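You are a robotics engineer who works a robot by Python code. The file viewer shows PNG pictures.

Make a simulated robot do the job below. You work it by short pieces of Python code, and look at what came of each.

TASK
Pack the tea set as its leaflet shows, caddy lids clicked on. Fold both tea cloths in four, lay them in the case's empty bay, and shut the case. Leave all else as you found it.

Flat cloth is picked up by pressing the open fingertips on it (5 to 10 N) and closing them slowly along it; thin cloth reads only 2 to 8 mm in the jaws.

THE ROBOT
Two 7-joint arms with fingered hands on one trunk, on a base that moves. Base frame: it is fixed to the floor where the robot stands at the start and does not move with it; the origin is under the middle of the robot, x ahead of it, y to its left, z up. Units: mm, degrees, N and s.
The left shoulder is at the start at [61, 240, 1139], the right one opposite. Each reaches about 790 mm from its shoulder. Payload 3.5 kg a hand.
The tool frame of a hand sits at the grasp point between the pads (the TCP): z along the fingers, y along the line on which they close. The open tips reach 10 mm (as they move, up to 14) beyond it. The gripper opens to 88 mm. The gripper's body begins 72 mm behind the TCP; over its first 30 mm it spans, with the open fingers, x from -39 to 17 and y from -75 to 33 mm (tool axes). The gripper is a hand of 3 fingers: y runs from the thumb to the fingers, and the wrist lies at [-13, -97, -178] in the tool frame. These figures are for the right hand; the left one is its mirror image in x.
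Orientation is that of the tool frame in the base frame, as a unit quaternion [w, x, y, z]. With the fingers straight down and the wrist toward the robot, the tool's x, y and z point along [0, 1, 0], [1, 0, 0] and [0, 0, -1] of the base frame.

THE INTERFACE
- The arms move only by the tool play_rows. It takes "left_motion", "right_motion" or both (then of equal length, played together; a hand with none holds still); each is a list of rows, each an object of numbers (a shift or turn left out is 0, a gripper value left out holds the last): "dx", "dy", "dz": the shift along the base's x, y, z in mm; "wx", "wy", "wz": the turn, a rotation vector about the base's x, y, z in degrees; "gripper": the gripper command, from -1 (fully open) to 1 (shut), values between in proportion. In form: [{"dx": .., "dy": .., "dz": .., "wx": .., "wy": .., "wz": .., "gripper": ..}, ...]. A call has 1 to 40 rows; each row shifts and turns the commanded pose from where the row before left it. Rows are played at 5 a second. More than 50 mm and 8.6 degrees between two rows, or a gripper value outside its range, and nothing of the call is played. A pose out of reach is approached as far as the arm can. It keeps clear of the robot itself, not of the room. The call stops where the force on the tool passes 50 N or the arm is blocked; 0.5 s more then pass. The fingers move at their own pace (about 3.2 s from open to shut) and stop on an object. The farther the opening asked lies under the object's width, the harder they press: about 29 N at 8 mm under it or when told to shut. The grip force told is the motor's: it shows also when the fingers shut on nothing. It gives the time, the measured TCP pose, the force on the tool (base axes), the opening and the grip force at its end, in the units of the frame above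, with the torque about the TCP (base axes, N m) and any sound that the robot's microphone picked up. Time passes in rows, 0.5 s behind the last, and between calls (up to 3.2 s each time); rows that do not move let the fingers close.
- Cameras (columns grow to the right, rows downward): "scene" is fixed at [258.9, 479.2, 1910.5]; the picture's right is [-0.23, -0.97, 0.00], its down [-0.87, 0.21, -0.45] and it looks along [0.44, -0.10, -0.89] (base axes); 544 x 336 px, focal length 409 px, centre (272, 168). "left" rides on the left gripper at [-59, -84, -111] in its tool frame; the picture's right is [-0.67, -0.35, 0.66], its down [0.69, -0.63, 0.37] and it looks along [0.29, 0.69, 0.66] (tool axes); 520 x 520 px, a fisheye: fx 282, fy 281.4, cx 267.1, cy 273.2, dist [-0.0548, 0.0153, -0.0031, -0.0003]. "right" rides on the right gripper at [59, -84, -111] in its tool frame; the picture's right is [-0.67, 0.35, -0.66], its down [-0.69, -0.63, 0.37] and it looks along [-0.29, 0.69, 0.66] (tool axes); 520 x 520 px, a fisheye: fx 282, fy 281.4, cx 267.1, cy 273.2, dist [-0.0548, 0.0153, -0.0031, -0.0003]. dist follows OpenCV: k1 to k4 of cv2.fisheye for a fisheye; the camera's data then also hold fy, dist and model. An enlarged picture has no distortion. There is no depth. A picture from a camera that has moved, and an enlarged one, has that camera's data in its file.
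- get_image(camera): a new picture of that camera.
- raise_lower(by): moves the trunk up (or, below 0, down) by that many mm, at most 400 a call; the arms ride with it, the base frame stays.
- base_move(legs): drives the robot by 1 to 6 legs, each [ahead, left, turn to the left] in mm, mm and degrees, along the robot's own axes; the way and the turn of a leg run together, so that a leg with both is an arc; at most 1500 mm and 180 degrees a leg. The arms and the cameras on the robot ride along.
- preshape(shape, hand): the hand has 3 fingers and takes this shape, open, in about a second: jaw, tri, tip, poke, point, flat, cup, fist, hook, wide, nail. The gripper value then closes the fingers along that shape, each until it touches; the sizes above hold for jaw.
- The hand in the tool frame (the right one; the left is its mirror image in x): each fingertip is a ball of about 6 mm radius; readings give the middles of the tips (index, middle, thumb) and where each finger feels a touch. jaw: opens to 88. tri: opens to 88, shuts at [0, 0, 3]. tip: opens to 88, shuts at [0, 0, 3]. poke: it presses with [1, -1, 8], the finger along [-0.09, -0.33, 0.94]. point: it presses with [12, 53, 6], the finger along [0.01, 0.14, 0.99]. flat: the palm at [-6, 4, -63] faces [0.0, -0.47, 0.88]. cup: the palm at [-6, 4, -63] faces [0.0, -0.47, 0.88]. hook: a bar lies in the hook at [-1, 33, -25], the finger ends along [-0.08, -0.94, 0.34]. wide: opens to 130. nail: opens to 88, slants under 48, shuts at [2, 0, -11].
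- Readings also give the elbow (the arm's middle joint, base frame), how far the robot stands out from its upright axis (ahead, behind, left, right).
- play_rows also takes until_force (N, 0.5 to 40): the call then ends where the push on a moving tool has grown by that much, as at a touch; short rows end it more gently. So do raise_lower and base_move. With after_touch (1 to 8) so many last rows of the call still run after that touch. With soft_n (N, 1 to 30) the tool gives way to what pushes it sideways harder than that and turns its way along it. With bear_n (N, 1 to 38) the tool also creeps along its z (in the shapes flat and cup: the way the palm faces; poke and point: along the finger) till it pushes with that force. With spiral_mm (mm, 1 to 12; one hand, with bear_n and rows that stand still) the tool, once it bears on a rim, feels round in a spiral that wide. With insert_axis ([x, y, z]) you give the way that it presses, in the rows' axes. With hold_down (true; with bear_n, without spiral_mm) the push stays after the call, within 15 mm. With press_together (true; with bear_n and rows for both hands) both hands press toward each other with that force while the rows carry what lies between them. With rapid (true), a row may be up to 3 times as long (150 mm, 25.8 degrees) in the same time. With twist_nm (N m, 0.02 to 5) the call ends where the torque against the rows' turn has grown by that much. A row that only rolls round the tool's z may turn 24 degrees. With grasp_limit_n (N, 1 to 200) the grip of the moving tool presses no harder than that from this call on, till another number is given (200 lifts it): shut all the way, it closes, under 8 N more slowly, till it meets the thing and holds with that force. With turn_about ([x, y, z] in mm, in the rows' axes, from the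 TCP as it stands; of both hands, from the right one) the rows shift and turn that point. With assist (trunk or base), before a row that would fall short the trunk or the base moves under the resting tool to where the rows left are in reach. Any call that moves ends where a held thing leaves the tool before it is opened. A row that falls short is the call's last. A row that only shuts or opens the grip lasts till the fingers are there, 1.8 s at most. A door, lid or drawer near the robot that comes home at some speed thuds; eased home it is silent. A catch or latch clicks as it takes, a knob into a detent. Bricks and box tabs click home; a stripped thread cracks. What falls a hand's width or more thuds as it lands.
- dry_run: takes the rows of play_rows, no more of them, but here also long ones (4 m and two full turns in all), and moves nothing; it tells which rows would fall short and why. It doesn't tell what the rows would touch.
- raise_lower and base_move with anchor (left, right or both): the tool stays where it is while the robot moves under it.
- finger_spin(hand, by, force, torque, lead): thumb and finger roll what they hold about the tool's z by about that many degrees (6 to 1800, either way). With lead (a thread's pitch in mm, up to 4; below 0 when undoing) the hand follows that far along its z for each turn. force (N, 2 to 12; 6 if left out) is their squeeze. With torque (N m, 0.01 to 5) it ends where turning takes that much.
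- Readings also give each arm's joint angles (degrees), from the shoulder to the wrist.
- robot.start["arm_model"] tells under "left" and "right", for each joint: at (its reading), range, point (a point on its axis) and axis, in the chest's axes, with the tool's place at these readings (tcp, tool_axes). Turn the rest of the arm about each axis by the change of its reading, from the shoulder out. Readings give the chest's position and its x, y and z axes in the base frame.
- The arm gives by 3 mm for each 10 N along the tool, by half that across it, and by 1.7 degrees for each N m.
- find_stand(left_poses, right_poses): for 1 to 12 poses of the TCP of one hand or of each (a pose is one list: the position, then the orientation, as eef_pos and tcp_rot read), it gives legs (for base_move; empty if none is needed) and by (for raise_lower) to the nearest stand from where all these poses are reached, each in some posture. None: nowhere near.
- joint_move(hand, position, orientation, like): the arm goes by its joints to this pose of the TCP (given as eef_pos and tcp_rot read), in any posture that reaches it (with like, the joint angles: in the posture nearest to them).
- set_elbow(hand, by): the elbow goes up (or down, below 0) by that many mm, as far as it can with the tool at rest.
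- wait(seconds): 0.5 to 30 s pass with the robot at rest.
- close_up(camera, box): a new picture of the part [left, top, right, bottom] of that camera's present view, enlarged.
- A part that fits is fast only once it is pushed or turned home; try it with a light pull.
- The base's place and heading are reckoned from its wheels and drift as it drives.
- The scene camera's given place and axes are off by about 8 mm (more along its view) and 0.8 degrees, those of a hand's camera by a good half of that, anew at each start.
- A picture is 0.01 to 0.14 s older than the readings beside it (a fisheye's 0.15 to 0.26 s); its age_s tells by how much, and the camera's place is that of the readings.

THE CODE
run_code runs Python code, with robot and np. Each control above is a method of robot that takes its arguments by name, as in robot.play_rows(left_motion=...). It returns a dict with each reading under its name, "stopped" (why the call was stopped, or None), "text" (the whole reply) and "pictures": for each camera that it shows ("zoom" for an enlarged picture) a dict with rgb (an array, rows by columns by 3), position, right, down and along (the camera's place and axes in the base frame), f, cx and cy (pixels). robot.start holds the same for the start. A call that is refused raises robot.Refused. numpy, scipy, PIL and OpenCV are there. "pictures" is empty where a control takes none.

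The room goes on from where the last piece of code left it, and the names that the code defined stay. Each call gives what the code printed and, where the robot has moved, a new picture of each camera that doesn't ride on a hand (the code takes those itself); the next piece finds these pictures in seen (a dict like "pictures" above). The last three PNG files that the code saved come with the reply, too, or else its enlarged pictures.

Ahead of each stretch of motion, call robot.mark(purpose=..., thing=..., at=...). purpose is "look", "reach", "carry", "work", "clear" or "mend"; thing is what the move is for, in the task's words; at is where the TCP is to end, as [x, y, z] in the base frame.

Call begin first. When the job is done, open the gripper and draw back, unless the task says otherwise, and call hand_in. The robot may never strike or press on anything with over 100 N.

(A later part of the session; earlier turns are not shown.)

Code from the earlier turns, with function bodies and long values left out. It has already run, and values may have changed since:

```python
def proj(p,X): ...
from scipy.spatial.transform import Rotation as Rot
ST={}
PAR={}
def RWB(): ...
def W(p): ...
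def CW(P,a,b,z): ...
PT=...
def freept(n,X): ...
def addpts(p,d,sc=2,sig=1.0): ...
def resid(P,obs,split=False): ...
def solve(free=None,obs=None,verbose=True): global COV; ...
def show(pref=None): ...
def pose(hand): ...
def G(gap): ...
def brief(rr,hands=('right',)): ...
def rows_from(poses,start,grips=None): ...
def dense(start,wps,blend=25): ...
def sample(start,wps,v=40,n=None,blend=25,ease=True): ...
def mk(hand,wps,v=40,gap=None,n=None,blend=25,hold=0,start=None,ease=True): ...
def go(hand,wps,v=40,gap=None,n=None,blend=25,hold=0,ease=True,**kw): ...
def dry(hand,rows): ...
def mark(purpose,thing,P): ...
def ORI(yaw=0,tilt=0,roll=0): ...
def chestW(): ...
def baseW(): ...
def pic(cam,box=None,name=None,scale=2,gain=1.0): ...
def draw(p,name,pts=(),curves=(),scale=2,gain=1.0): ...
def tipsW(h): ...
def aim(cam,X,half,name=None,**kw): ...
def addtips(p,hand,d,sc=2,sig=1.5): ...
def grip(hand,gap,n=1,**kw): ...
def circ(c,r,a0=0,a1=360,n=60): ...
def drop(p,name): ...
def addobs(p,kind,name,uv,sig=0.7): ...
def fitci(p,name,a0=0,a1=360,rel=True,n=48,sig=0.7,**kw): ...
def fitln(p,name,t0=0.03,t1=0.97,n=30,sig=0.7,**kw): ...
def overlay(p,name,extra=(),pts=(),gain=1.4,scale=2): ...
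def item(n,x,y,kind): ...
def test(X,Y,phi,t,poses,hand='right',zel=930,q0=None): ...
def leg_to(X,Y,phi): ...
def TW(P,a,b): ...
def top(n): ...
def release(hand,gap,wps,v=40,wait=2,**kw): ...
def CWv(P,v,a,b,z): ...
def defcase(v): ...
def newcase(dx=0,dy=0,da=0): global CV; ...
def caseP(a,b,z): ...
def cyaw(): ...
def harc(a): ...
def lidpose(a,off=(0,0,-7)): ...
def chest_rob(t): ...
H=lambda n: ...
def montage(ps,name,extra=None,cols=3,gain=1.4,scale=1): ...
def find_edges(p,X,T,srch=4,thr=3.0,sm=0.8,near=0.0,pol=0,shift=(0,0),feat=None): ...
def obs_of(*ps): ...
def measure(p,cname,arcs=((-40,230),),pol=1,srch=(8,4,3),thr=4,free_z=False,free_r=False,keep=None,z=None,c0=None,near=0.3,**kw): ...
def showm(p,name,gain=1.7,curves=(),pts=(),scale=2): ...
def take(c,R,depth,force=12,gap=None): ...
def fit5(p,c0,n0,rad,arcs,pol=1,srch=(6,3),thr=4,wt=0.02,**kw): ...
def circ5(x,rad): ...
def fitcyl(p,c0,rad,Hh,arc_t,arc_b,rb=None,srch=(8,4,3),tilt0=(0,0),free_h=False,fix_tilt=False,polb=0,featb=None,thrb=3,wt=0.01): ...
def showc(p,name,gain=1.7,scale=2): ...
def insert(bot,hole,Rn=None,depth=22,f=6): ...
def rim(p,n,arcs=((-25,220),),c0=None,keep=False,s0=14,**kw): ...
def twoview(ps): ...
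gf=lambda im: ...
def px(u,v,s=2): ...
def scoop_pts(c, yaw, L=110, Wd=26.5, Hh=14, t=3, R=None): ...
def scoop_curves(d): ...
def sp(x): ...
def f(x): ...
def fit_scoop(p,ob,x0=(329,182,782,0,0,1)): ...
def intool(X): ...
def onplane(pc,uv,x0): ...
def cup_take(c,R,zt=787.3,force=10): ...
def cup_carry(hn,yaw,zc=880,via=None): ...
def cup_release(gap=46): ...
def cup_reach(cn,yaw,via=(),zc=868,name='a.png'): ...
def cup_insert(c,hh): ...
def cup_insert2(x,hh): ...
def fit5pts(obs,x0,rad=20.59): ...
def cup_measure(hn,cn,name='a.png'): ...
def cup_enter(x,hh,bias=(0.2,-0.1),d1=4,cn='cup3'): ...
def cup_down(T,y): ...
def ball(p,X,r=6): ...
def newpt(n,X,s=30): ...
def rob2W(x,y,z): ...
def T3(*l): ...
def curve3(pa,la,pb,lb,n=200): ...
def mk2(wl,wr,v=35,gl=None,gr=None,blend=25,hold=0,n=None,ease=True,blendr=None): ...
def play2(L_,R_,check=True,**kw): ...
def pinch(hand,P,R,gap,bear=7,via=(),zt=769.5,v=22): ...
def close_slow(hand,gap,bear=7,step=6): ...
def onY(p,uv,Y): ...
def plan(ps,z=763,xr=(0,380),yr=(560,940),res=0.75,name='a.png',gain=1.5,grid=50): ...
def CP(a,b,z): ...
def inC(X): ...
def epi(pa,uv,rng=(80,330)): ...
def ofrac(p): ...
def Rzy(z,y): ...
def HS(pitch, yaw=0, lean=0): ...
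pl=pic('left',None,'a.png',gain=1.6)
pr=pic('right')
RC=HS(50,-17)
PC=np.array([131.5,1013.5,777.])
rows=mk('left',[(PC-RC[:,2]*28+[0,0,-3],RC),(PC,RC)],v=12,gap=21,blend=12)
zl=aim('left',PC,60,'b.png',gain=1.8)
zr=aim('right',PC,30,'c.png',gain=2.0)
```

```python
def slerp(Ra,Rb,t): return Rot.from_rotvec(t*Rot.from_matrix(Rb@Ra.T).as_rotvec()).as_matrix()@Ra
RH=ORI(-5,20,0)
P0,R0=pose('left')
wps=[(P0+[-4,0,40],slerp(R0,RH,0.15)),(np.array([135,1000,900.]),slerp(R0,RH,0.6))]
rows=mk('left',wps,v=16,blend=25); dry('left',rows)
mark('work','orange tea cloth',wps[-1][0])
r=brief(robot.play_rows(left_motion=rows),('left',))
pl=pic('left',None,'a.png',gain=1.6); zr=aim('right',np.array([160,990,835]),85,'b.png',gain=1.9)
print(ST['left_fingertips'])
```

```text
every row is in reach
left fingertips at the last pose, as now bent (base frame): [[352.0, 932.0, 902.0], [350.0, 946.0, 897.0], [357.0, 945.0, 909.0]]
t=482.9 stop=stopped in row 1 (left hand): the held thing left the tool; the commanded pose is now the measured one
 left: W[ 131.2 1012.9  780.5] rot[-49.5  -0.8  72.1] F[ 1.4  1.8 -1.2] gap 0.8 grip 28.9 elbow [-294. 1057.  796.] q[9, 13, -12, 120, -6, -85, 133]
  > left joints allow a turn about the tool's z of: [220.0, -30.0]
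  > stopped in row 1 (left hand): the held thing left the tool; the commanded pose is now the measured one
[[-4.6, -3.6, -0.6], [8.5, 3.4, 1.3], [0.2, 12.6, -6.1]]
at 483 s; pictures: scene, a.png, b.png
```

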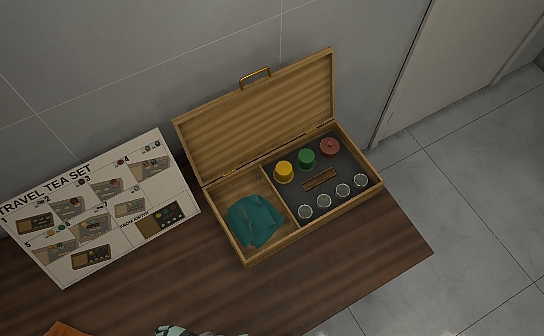

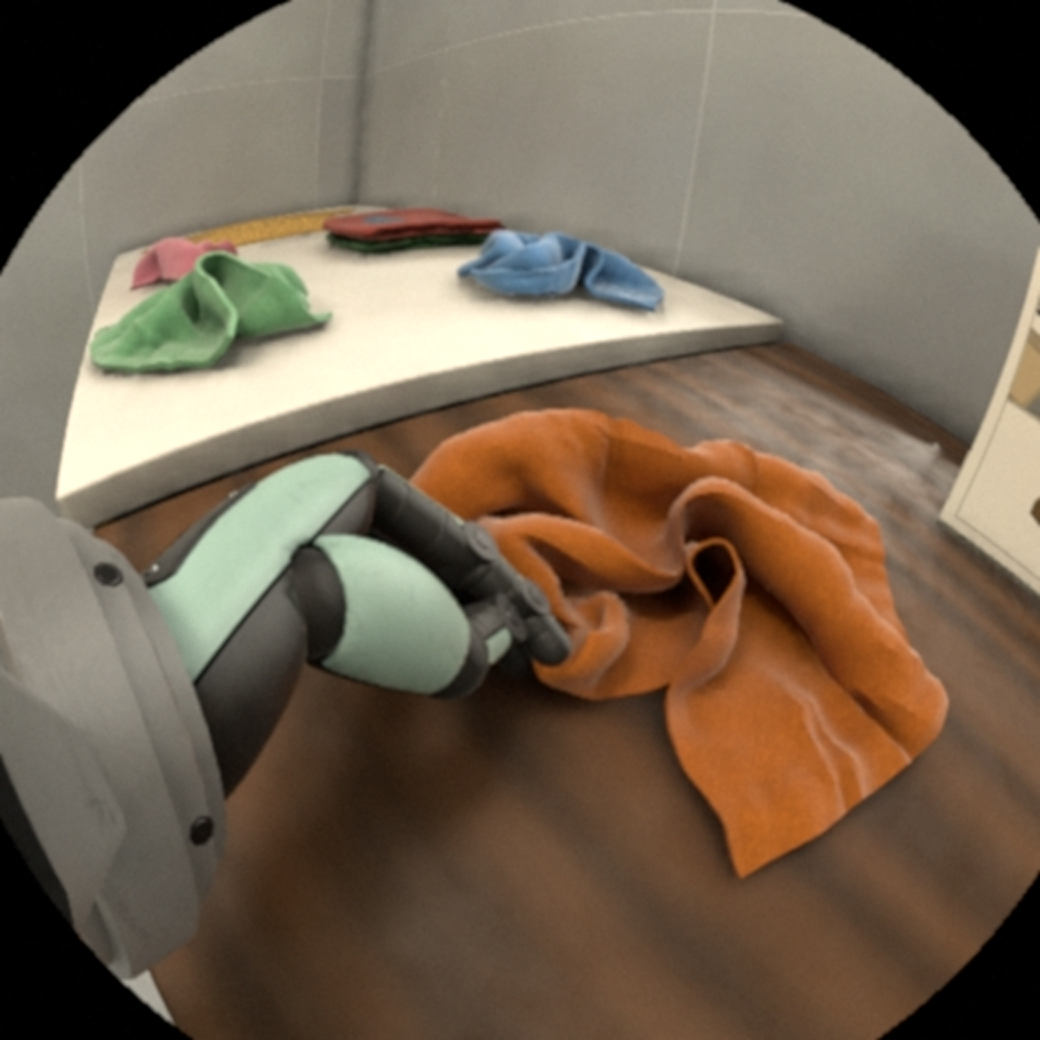

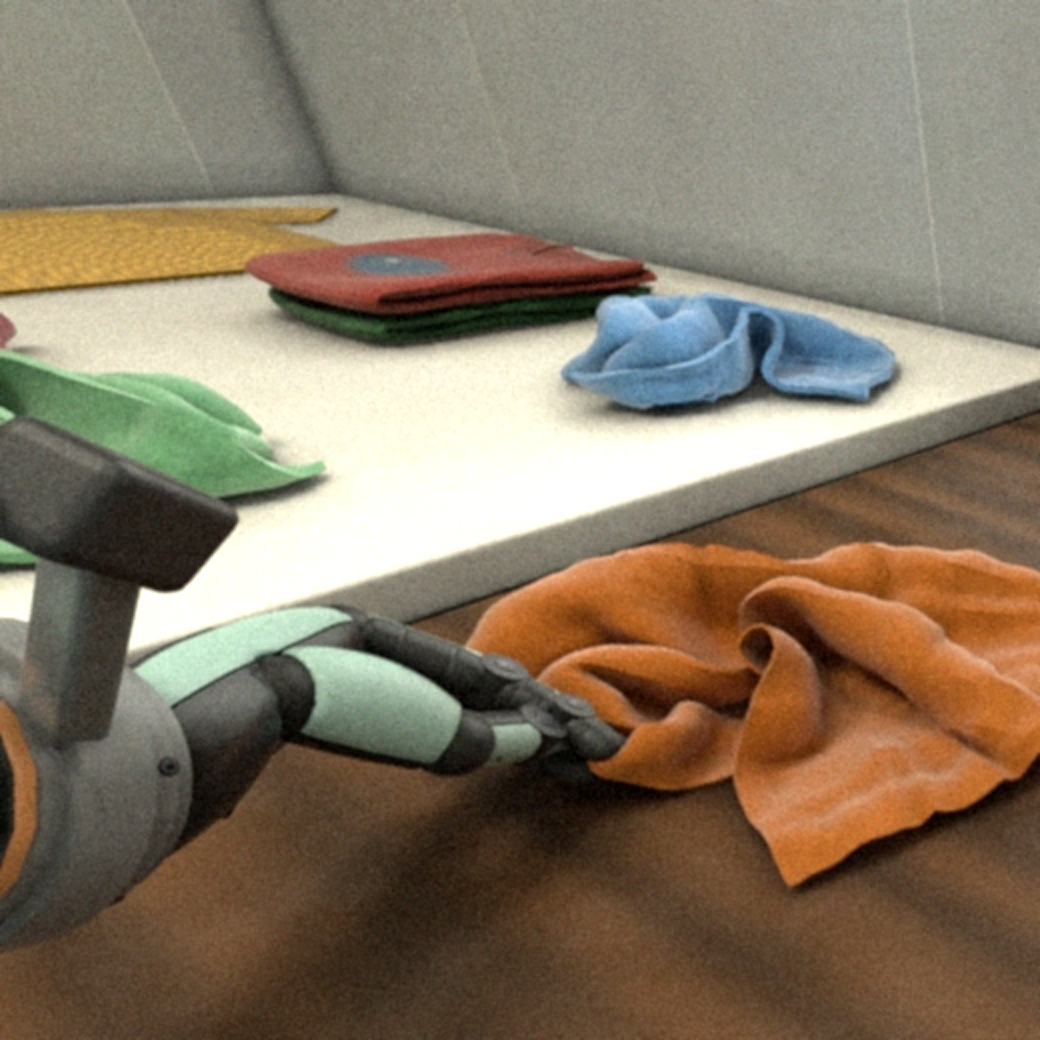

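```python
zl=aim('left',PC,45,'b.png',gain=2.0); zr=aim('right',PC,22,'c.png',gain=2.3)
```

```text
at 483 s; pictures: b.png, c.png
```

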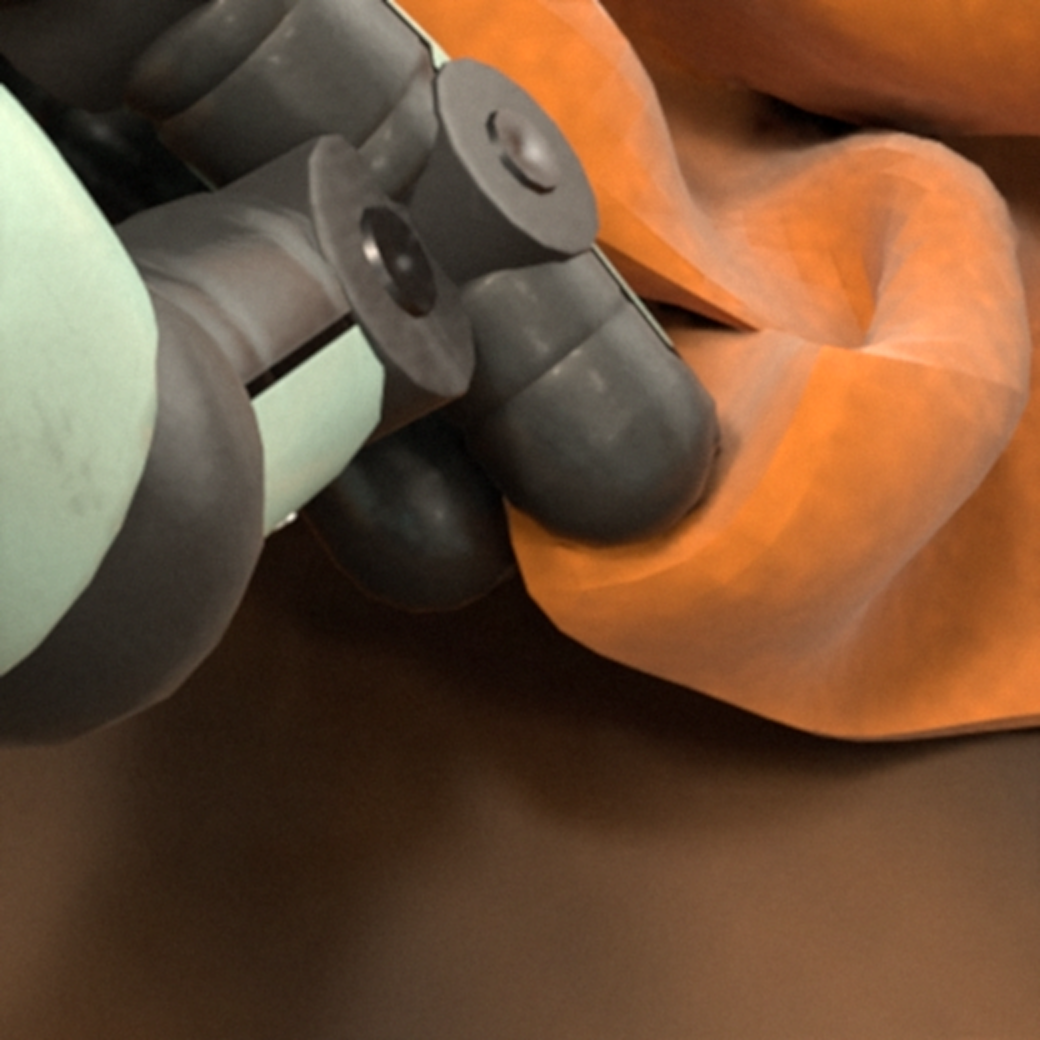

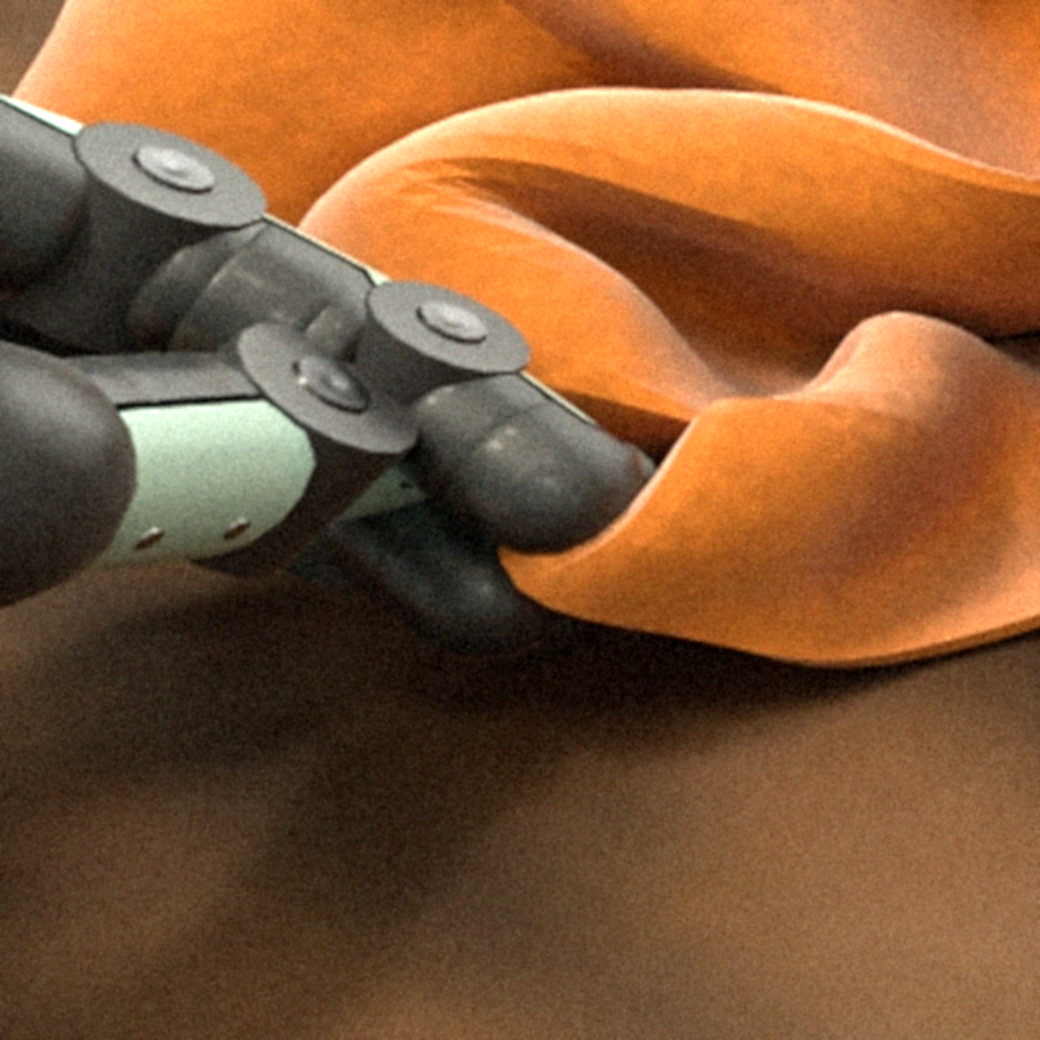

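```python
P0,R0=pose('left')
wps=[(P0+[-4,0,45],slerp(R0,RH,0.2))]
rows=mk('left',wps,v=10,blend=25)
mark('work','orange tea cloth',wps[-1][0])
r=brief(robot.play_rows(left_motion=rows),('left',))
zl=aim('left',pose('left')[0],70,'a.png',gain=1.8); zr=aim('right',pose('left')[0]+[10,0,-15],40,'b.png',gain=2.1)
print(ST['left_fingertips'])
```

```text
t=485.6 stop=None
 left: W[ 127.  1012.7  826.1] rot[-42.9  -9.2  59.1] F[ 0.9  0.4 -1.8] gap 0.0 grip 3.3 elbow [-278. 1096.  808.] q[11, 20, -12, 128, 6, -91, 119]
  > left joints allow a turn about the tool's z of: [310.0, -40.0]
[[-6.9, 2.3, -0.3], [9.7, 4.3, 2.6], [0.3, 10.0, -1.0]]
at 486 s; pictures: scene, a.png, b.png
```

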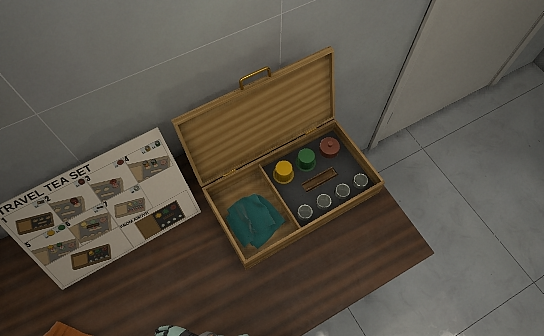

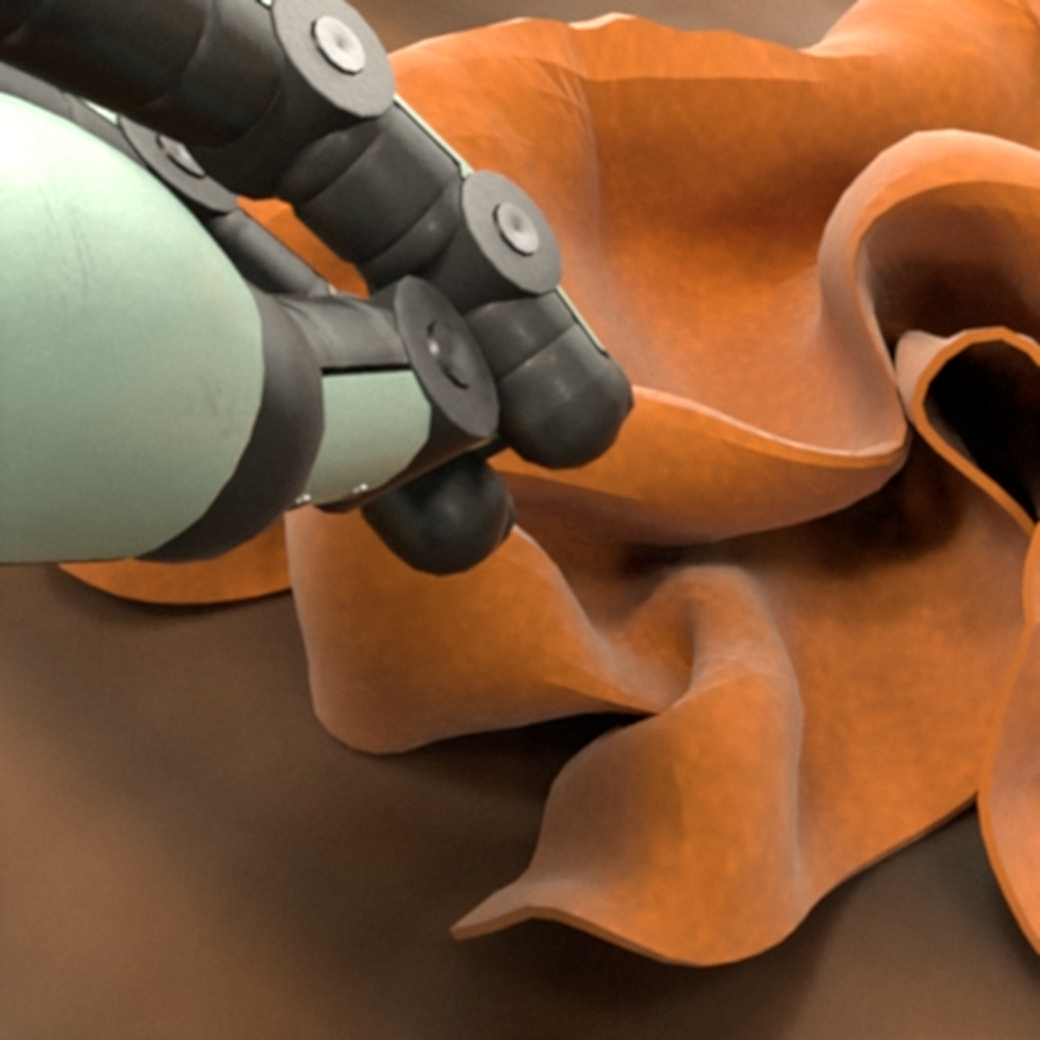

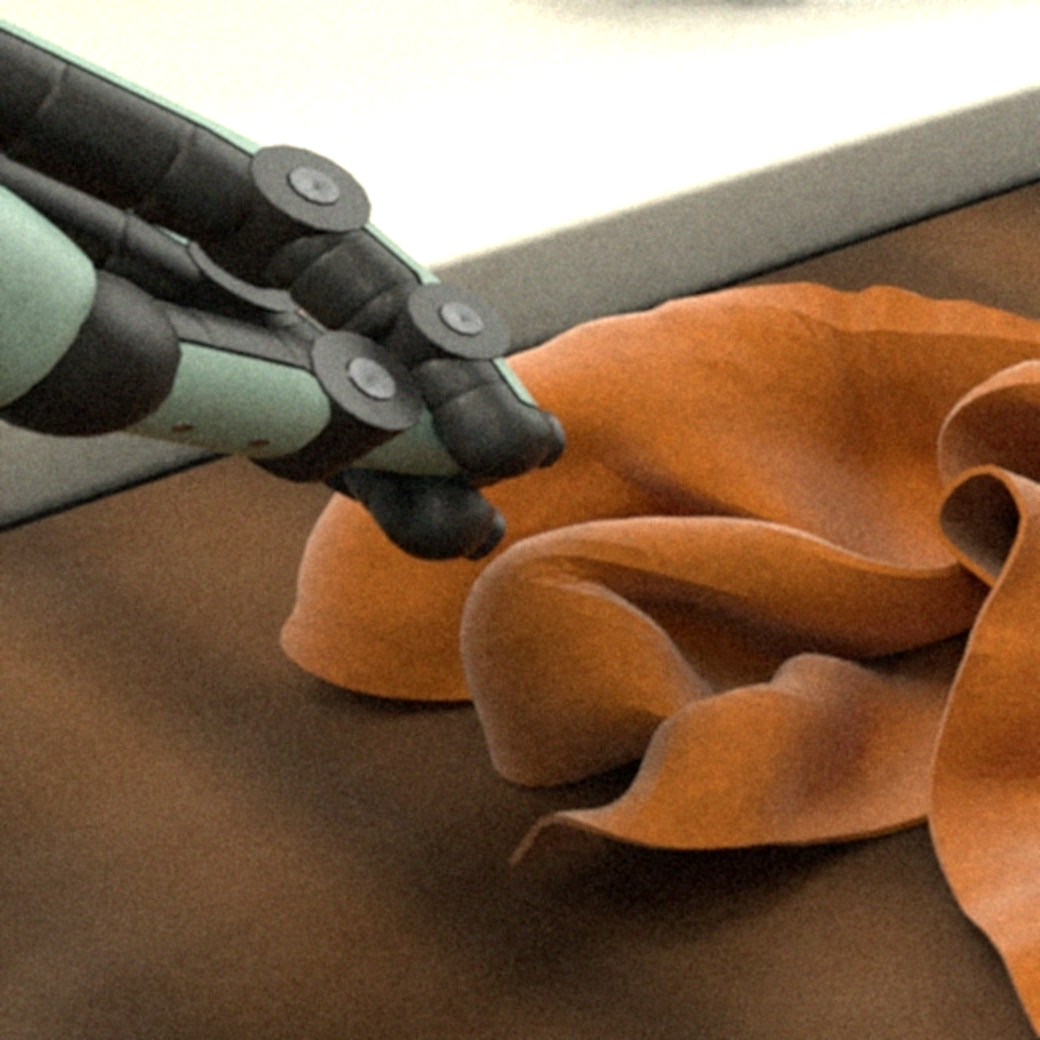

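```python
print('tip',T3((zl,(452,935)),(zr,(513,862))))
print('front edge'); out=curve3(zl,[(490,925),(530,912),(570,918),(620,942),(680,963),(730,960),(790,930),(830,885),(900,840),(975,800)],zr,[(513,862),(530,835),(550,820),(590,828),(630,843),(690,849),(780,845),(860,835),(930,822)])
print('back edge'); out=curve3(zl,[(490,900),(530,868),(545,820),(555,775),(590,742),(640,720)],zr,[(513,860),(530,828),(555,812),(600,808),(628,790),(645,755),(665,720),(700,697)])
print('crest',T3((zl,(720,565)),(zr,(810,655))))
```

```text
tip (array([ 115.9, 1018.6,  766.7]), [1.8, 1.8])
front edge
(490, 925) [ 118.3 1013.7  772.7] 0.0
(530, 912) [ 125.  1014.7  765.6] 0.0
(570, 918) [ 128.3 1012.2  762.8] 0.0
(620, 942) [ 127.5 1005.1  766.3] 0.0
(680, 963) [128.2 998.3 768.4] 0.0
(730, 960) [131.4 994.6 768.3] 0.0
(790, 930) [139.5 992.9 764.7] 0.1
(830, 885) [149.4 994.  759.3] 0.0
(900, 840) [158.8 991.  758.8] 1.7
(975, 800) [161.3 984.2 768.5] 9.1
back edge
(490, 900) [ 120.5 1015.6  772.3] 0.0
(530, 868) [ 126.9 1015.9  769.8] 0.1
(545, 820) [ 131.9 1017.8  770.4] 0.1
(555, 775) [ 135.5 1019.1  772.9] 0.1
(590, 742) [ 137.8 1016.   778.2] 0.1
(640, 720) [ 140.8 1011.7  781.7] 0.0
crest (array([ 162.4, 1017.8,  778.1]), [2.5, 2.5])
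at 486 s; pictures: none, as the robot has not moved
```

```python
def ball(X,p,r=6):
    d=X-W(p)['position']; d/=np.linalg.norm(d); a=np.cross(d,[0,0,1]); a/=np.linalg.norm(a); b=np.cross(d,a)
    return np.array([X+r*(np.cos(t)*a+np.sin(t)*b) for t in np.linspace(0,2*np.pi,25)])
draw(zl,'a.png',curves=[ball(t,zl) for t in tipsW('left')[:2]],gain=1.8)
draw(zr,'b.png',curves=[ball(t,zr) for t in tipsW('left')[:2]],gain=2.1)
print(W(zl)['position'],W(zr)['position'])
```

```text
[ 43.18371175 935.05017931 939.62477653] [ 15.77488062 704.34152588 974.81271899]
at 486 s; pictures: a.png, b.png
```

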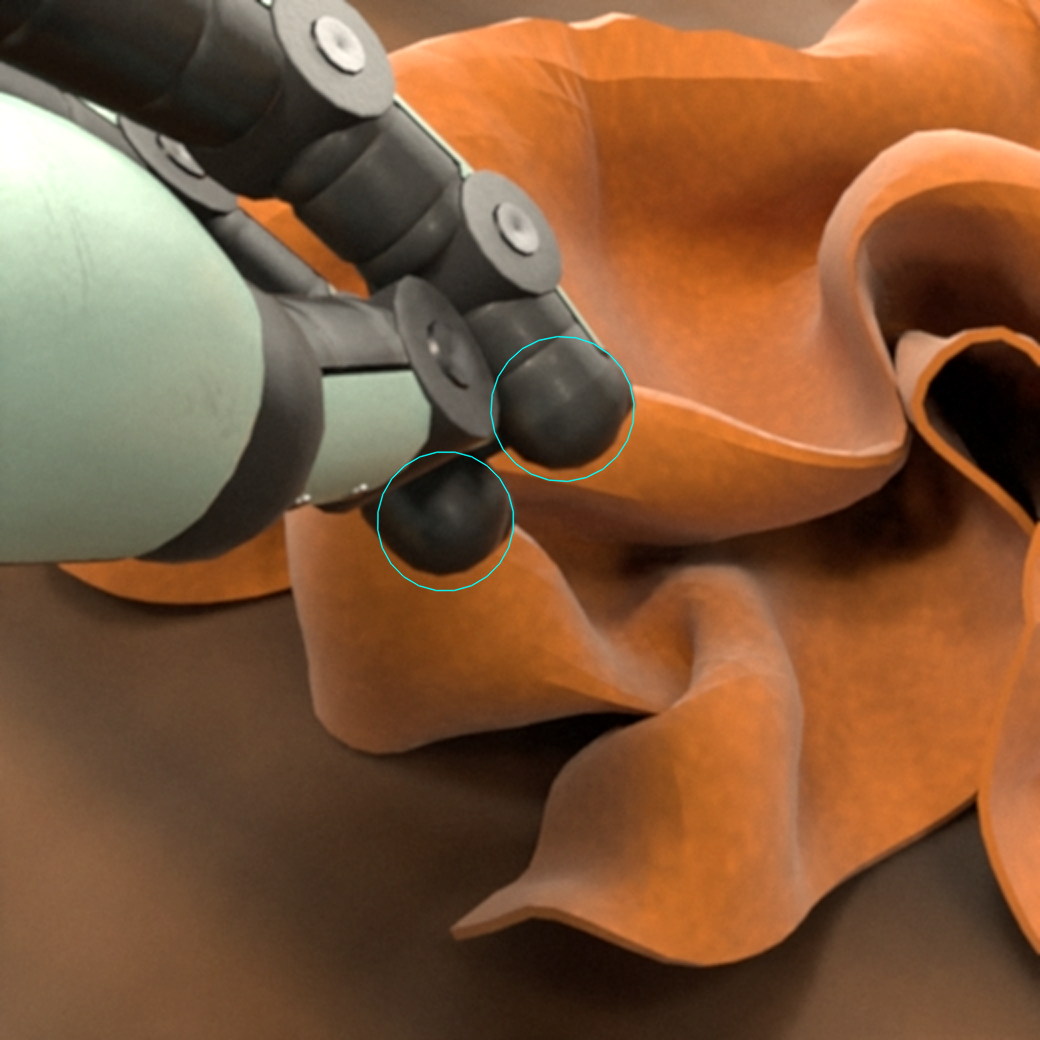

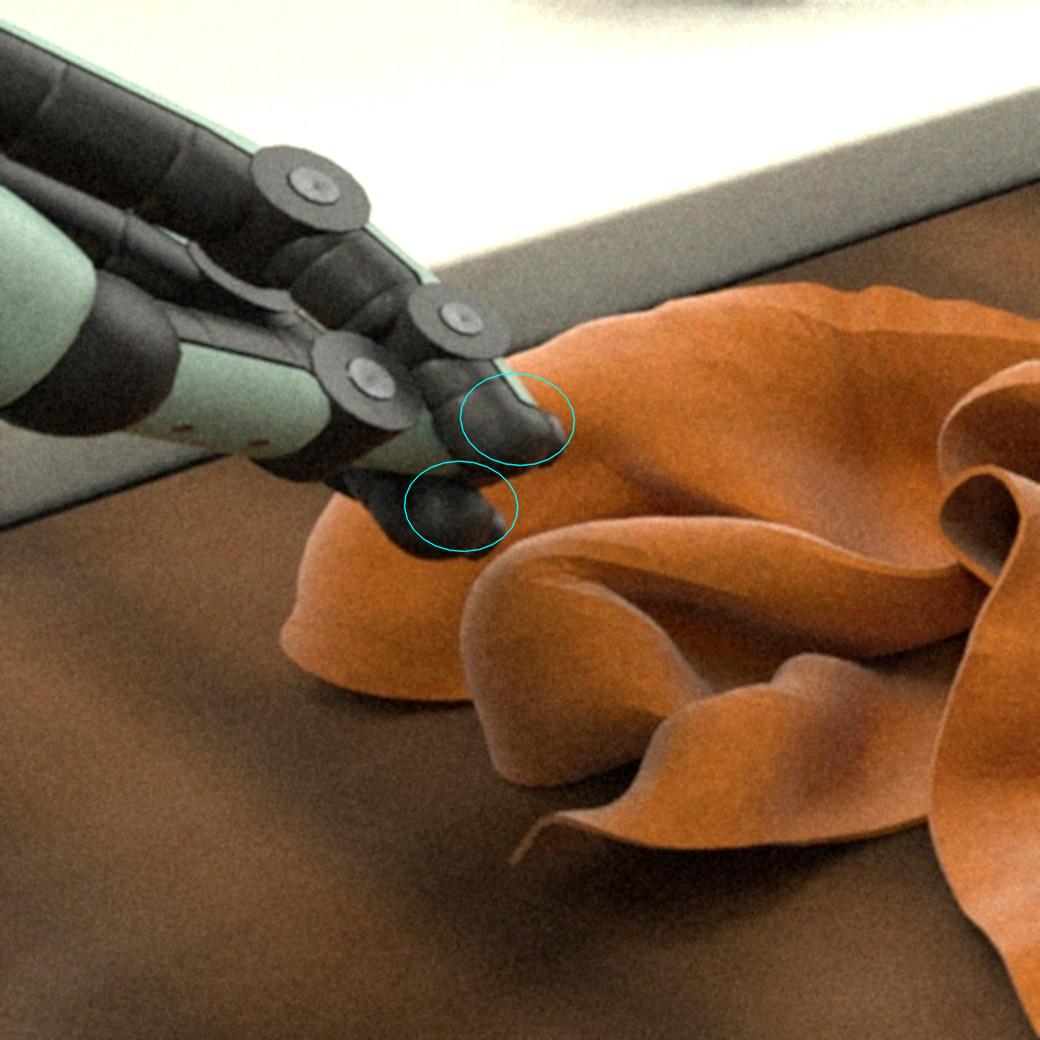

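```python
sh=lambda l,d:[(a+d[0],b+d[1]) for a,b in l]
dl,dr=(2,8),(20,-12)
print('tip',T3((zl,sh([(452,935)],dl)[0]),(zr,sh([(513,862)],dr)[0])))
print('front edge'); out=curve3(zl,sh([(490,925),(530,912),(570,918),(620,942),(680,963),(730,960),(790,930),(830,885),(900,840),(975,800)],dl),zr,sh([(513,862),(530,835),(550,820),(590,828),(630,843),(690,849),(780,845),(860,835),(930,822)],dr))
print('back edge'); out=curve3(zl,sh([(490,900),(530,868),(545,820),(555,775),(590,742),(640,720)],dl),zr,sh([(513,860),(530,828),(555,812),(600,808),(628,790),(645,755),(665,720),(700,697)],dr))
print('crest',T3((zl,sh([(720,565)],dl)[0]),(zr,sh([(810,655)],dr)[0])))
```

```text
tip (array([ 117. , 1018.1,  766.8]), [0.2, 0.2])
front edge
(492, 933) [ 117.9 1013.2  772.3] 0.1
(532, 920) [ 119.6 1009.3  776. ] 0.1
(572, 926) [ 121.6 1006.   775.5] 0.0
(622, 950) [ 121.7 1000.1  777. ] 0.0
(682, 971) [124.1 995.  775.5] 0.0
(732, 968) [128.3 992.3 773.2] 0.0
(792, 938) [136.5 990.8 769.1] 0.0
(832, 893) [146.2 992.  763.7] 0.1
(902, 848) [157.3 990.  760. ] 0.1
(977, 808) [161.9 984.1 766.5] 5.7
back edge
(492, 908) [ 119.7 1014.6  772.9] 0.1
(532, 876) [ 124.8 1013.7  772.8] 0.1
(547, 828) [ 131.9 1017.6  769.2] 0.0
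(557, 783) [ 136.2 1019.6  770.3] 0.1
(592, 750) [ 138.4 1016.3  776. ] 0.1
(642, 728) [ 140.  1010.8  782.1] 0.1
crest (array([ 164.5, 1018. ,  777.2]), [0.6, 0.6])
at 486 s; pictures: none, as the robot has not moved
```

```python
RC2=ORI(-8,42); PC2=np.array([142,1002.5,780.5])
P0,R0=pose('left')
rows=mk('left',[(np.array([112,1009,812.]),slerp(R0,RC2,0.7)),(np.array([108,1006,783.]),RC2),(PC2,RC2)],v=10,gap=24,blend=10)
print(len(rows)); dry('left',rows)
mark('mend','orange tea cloth',PC2)
r=brief(robot.play_rows(left_motion=rows),('left',))
zl=aim('left',PC2,70,'b.png',gain=1.8); zr=aim('right',PC2,30,'c.png',gain=2.0)
print([t.round(1) for t in tipsW('left')])
```

```text
42
Traceback (most recent call last):
  File "code230", line 4, in <module>
    print(len(rows)); dry('left',rows)
                      ~~~^^^^^^^^^^^^^
  File "code37", line 50, in dry
    d=robot.dry_run(**{hand+'_motion':rows}); print(d['text'])
Refused: the rows must be a list of 1 to 40 entries
at 486 s; pictures: none, as the robot has not moved
```

```python
pA=(np.array([108,1006,783.5]),RC2)
ra=mk('left',[(np.array([110,1009,812.]),slerp(R0,RC2,0.7)),pA],v=38,gap=24,blend=10)
rb=mk('left',[(PC2,RC2)],v=9,start=pA)
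rows=ra+rb
print(len(ra),len(rb)); dry('left',rows)
```

```text
11 6
every row is in reach
left fingertips at the last pose, as now bent (base frame): [[361.0, 933.0, 782.0], [363.0, 951.0, 782.0], [366.0, 941.0, 788.0]]
at 486 s; pictures: scene
```

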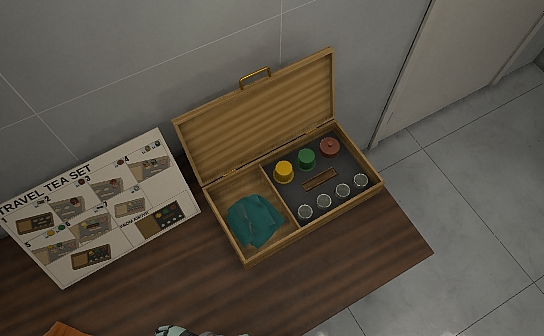

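```python
mark('mend','orange tea cloth',PC2)
r=brief(robot.play_rows(left_motion=rows),('left',))
zl=aim('left',PC2,70,'b.png',gain=1.8); zr=aim('right',PC2,30,'c.png',gain=2.0)
print([t.round(1) for t in tipsW('left')])
```

```text
t=489.5 stop=None
 left: W[ 141.7 1002.7  781.2] rot[  0.  -42.1  -8.1] F[-0.6  1.5  2.8] gap 23.2 grip 0.2 elbow [-257. 1230.  905.] q[14, 55, -34, 116, -26, -44, 99]
  > left_touch: [-, -, [-3.1, -20.1, 10.0]]
  > left joints allow a turn about the tool's z of: [270.0, -90.0]
[array([156.3, 995.9, 791.9]), array([ 158.7, 1010.1,  790.5]), array([ 130.6, 1004.1,  768.7])]
at 489 s; pictures: scene, b.png, c.png
```

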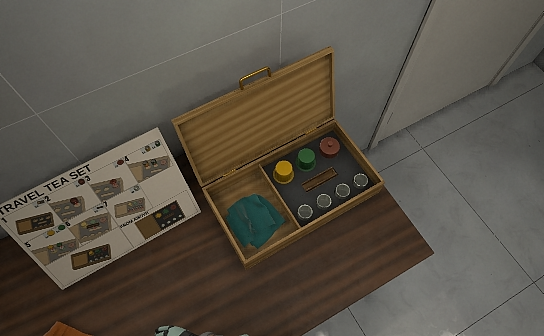

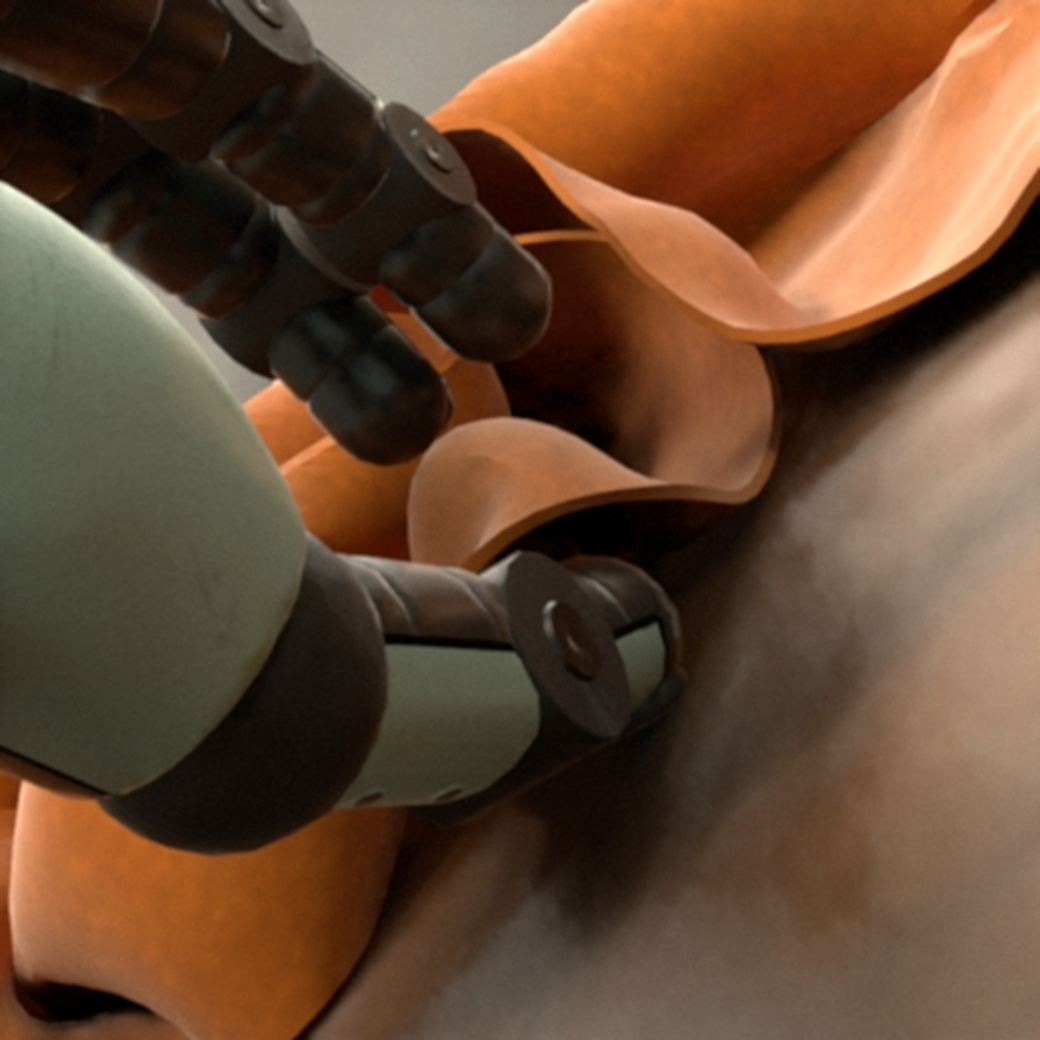

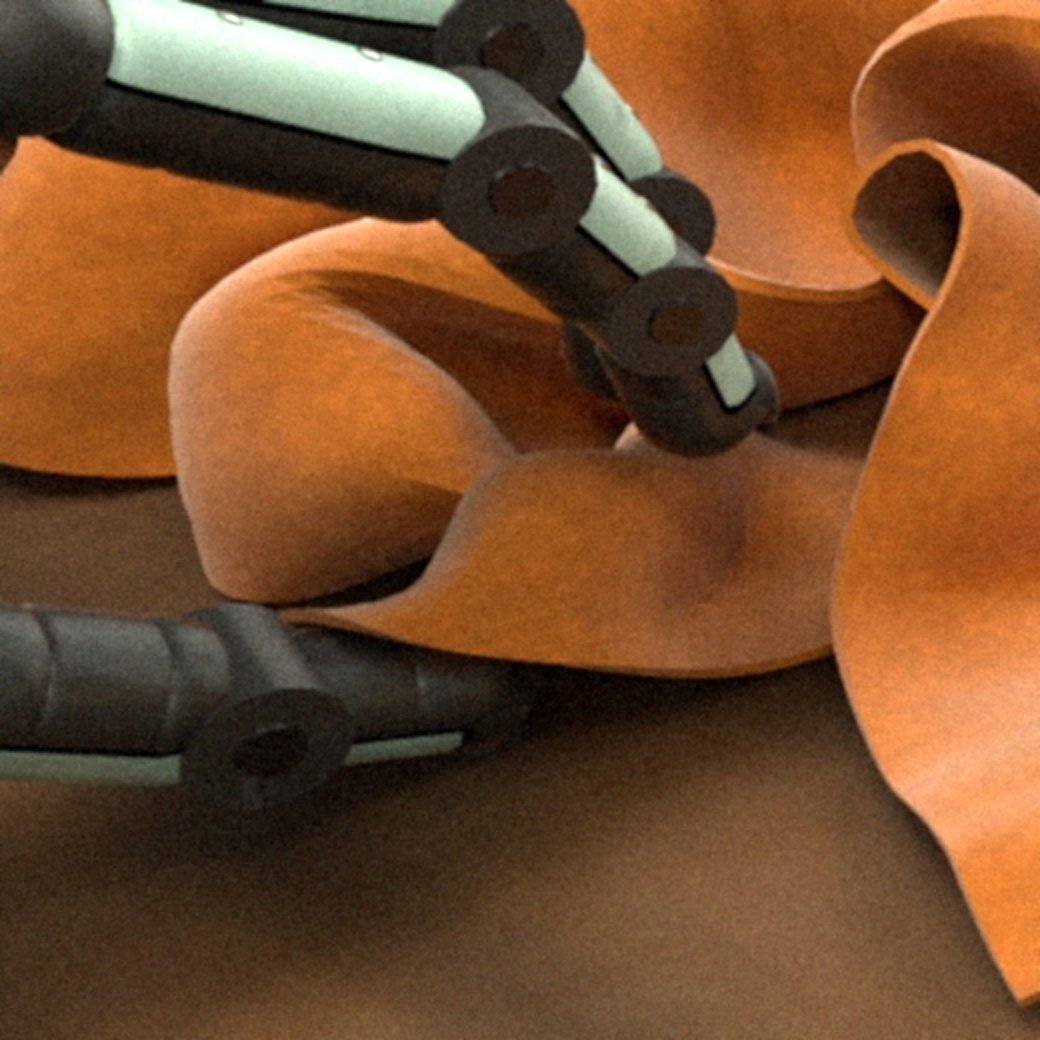

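```python
mark('mend','orange tea cloth',PC2)
r=brief(robot.play_rows(left_motion=[dict(gripper=1,dz=0.7),{},{},{},{},{},{},{}],grasp_limit_n=7),('left',))
zl=aim('left',PC2,60,'b.png',gain=1.8); zr=aim('right',PC2,25,'c.png',gain=2.0)
print(ST['left_fingertips'])
```

```text
t=492.6 stop=None
 left: W[ 142.5 1003.2  780.7] rot[  0.  -42.1  -8.1] F[0.6 1.6 0.4] gap 0.0 grip 6.6 elbow [-257. 1230.  905.] q[14, 55, -34, 116, -26, -44, 99]
  > left_mean force: [0.21, 1.75, 0.37]
  > right_mean force: [-0.93, 0.38, -2.46]
  > left joints allow a turn about the tool's z of: [270.0, -90.0]
[[-4.6, 4.7, 4.2], [10.3, 0.9, 4.7], [0.0, -6.2, 4.7]]
at 493 s; pictures: scene, b.png, c.png
```

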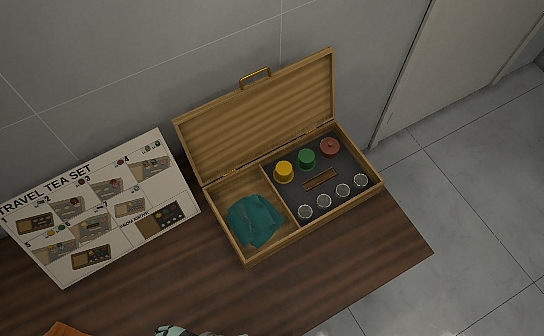

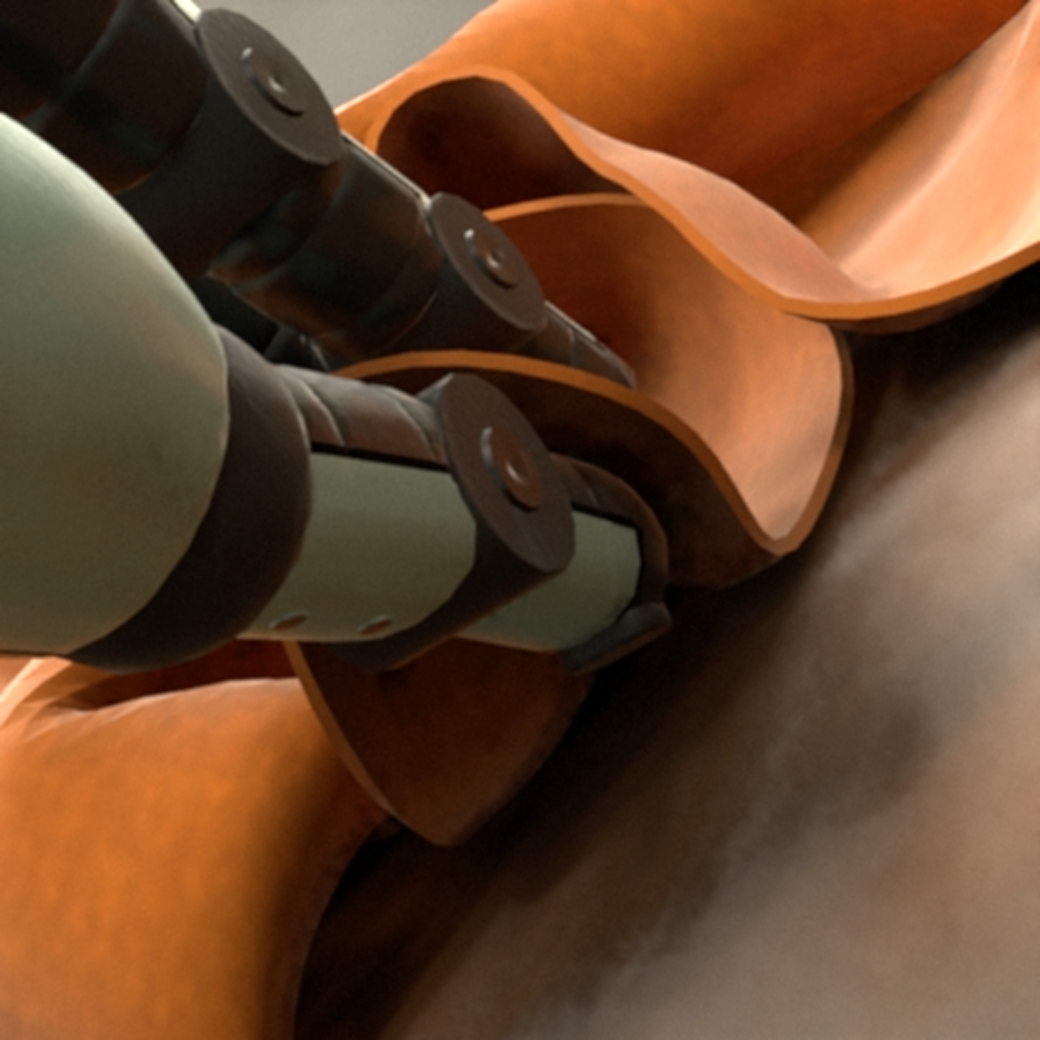

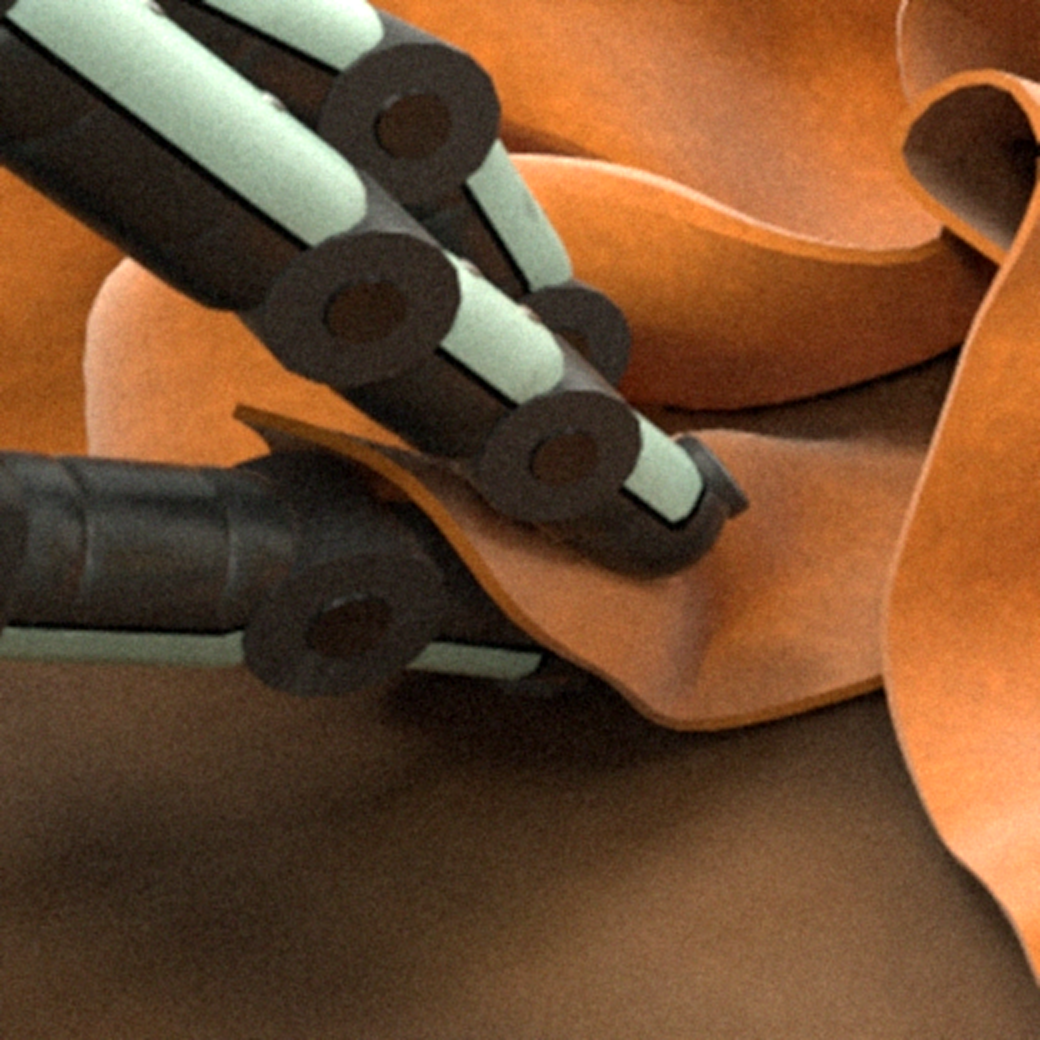

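```python
P0,R0=pose('left')
wps=[(P0+[0,0,40],ORI(-8,40)),(np.array([160,985,930.]),ORI(-8,28))]
rows=mk('left',wps,v=16,blend=25); dry('left',rows)
mark('work','orange tea cloth',wps[-1][0])
r=brief(robot.play_rows(left_motion=rows),('left',))
pl=pic('left',None,'a.png',gain=1.6); zr=aim('right',np.array([170,990,850]),90,'b.png',gain=1.9)
print(ST['left_fingertips'])
```

```text
every row is in reach
left fingertips at the last pose, as now bent (base frame): [[387.0, 922.0, 929.0], [383.0, 936.0, 927.0], [377.0, 926.0, 924.0]]
t=495.5 stop=None
 left: W[159.9 984.4 930.2] rot[  0.1 -28.1  -8.2] F[ 0.5  0.1 -0.6] gap 0.0 grip 6.7 elbow [-167. 1259. 1019.] q[41, 72, -33, 131, 39, -72, 87]
  > left joints allow a turn about the tool's z of: [40.0, -110.0]
[[-4.6, 4.7, 4.2], [10.3, 0.9, 4.7], [-0.2, -5.0, 4.2]]
at 496 s; pictures: scene, a.png, b.png
```

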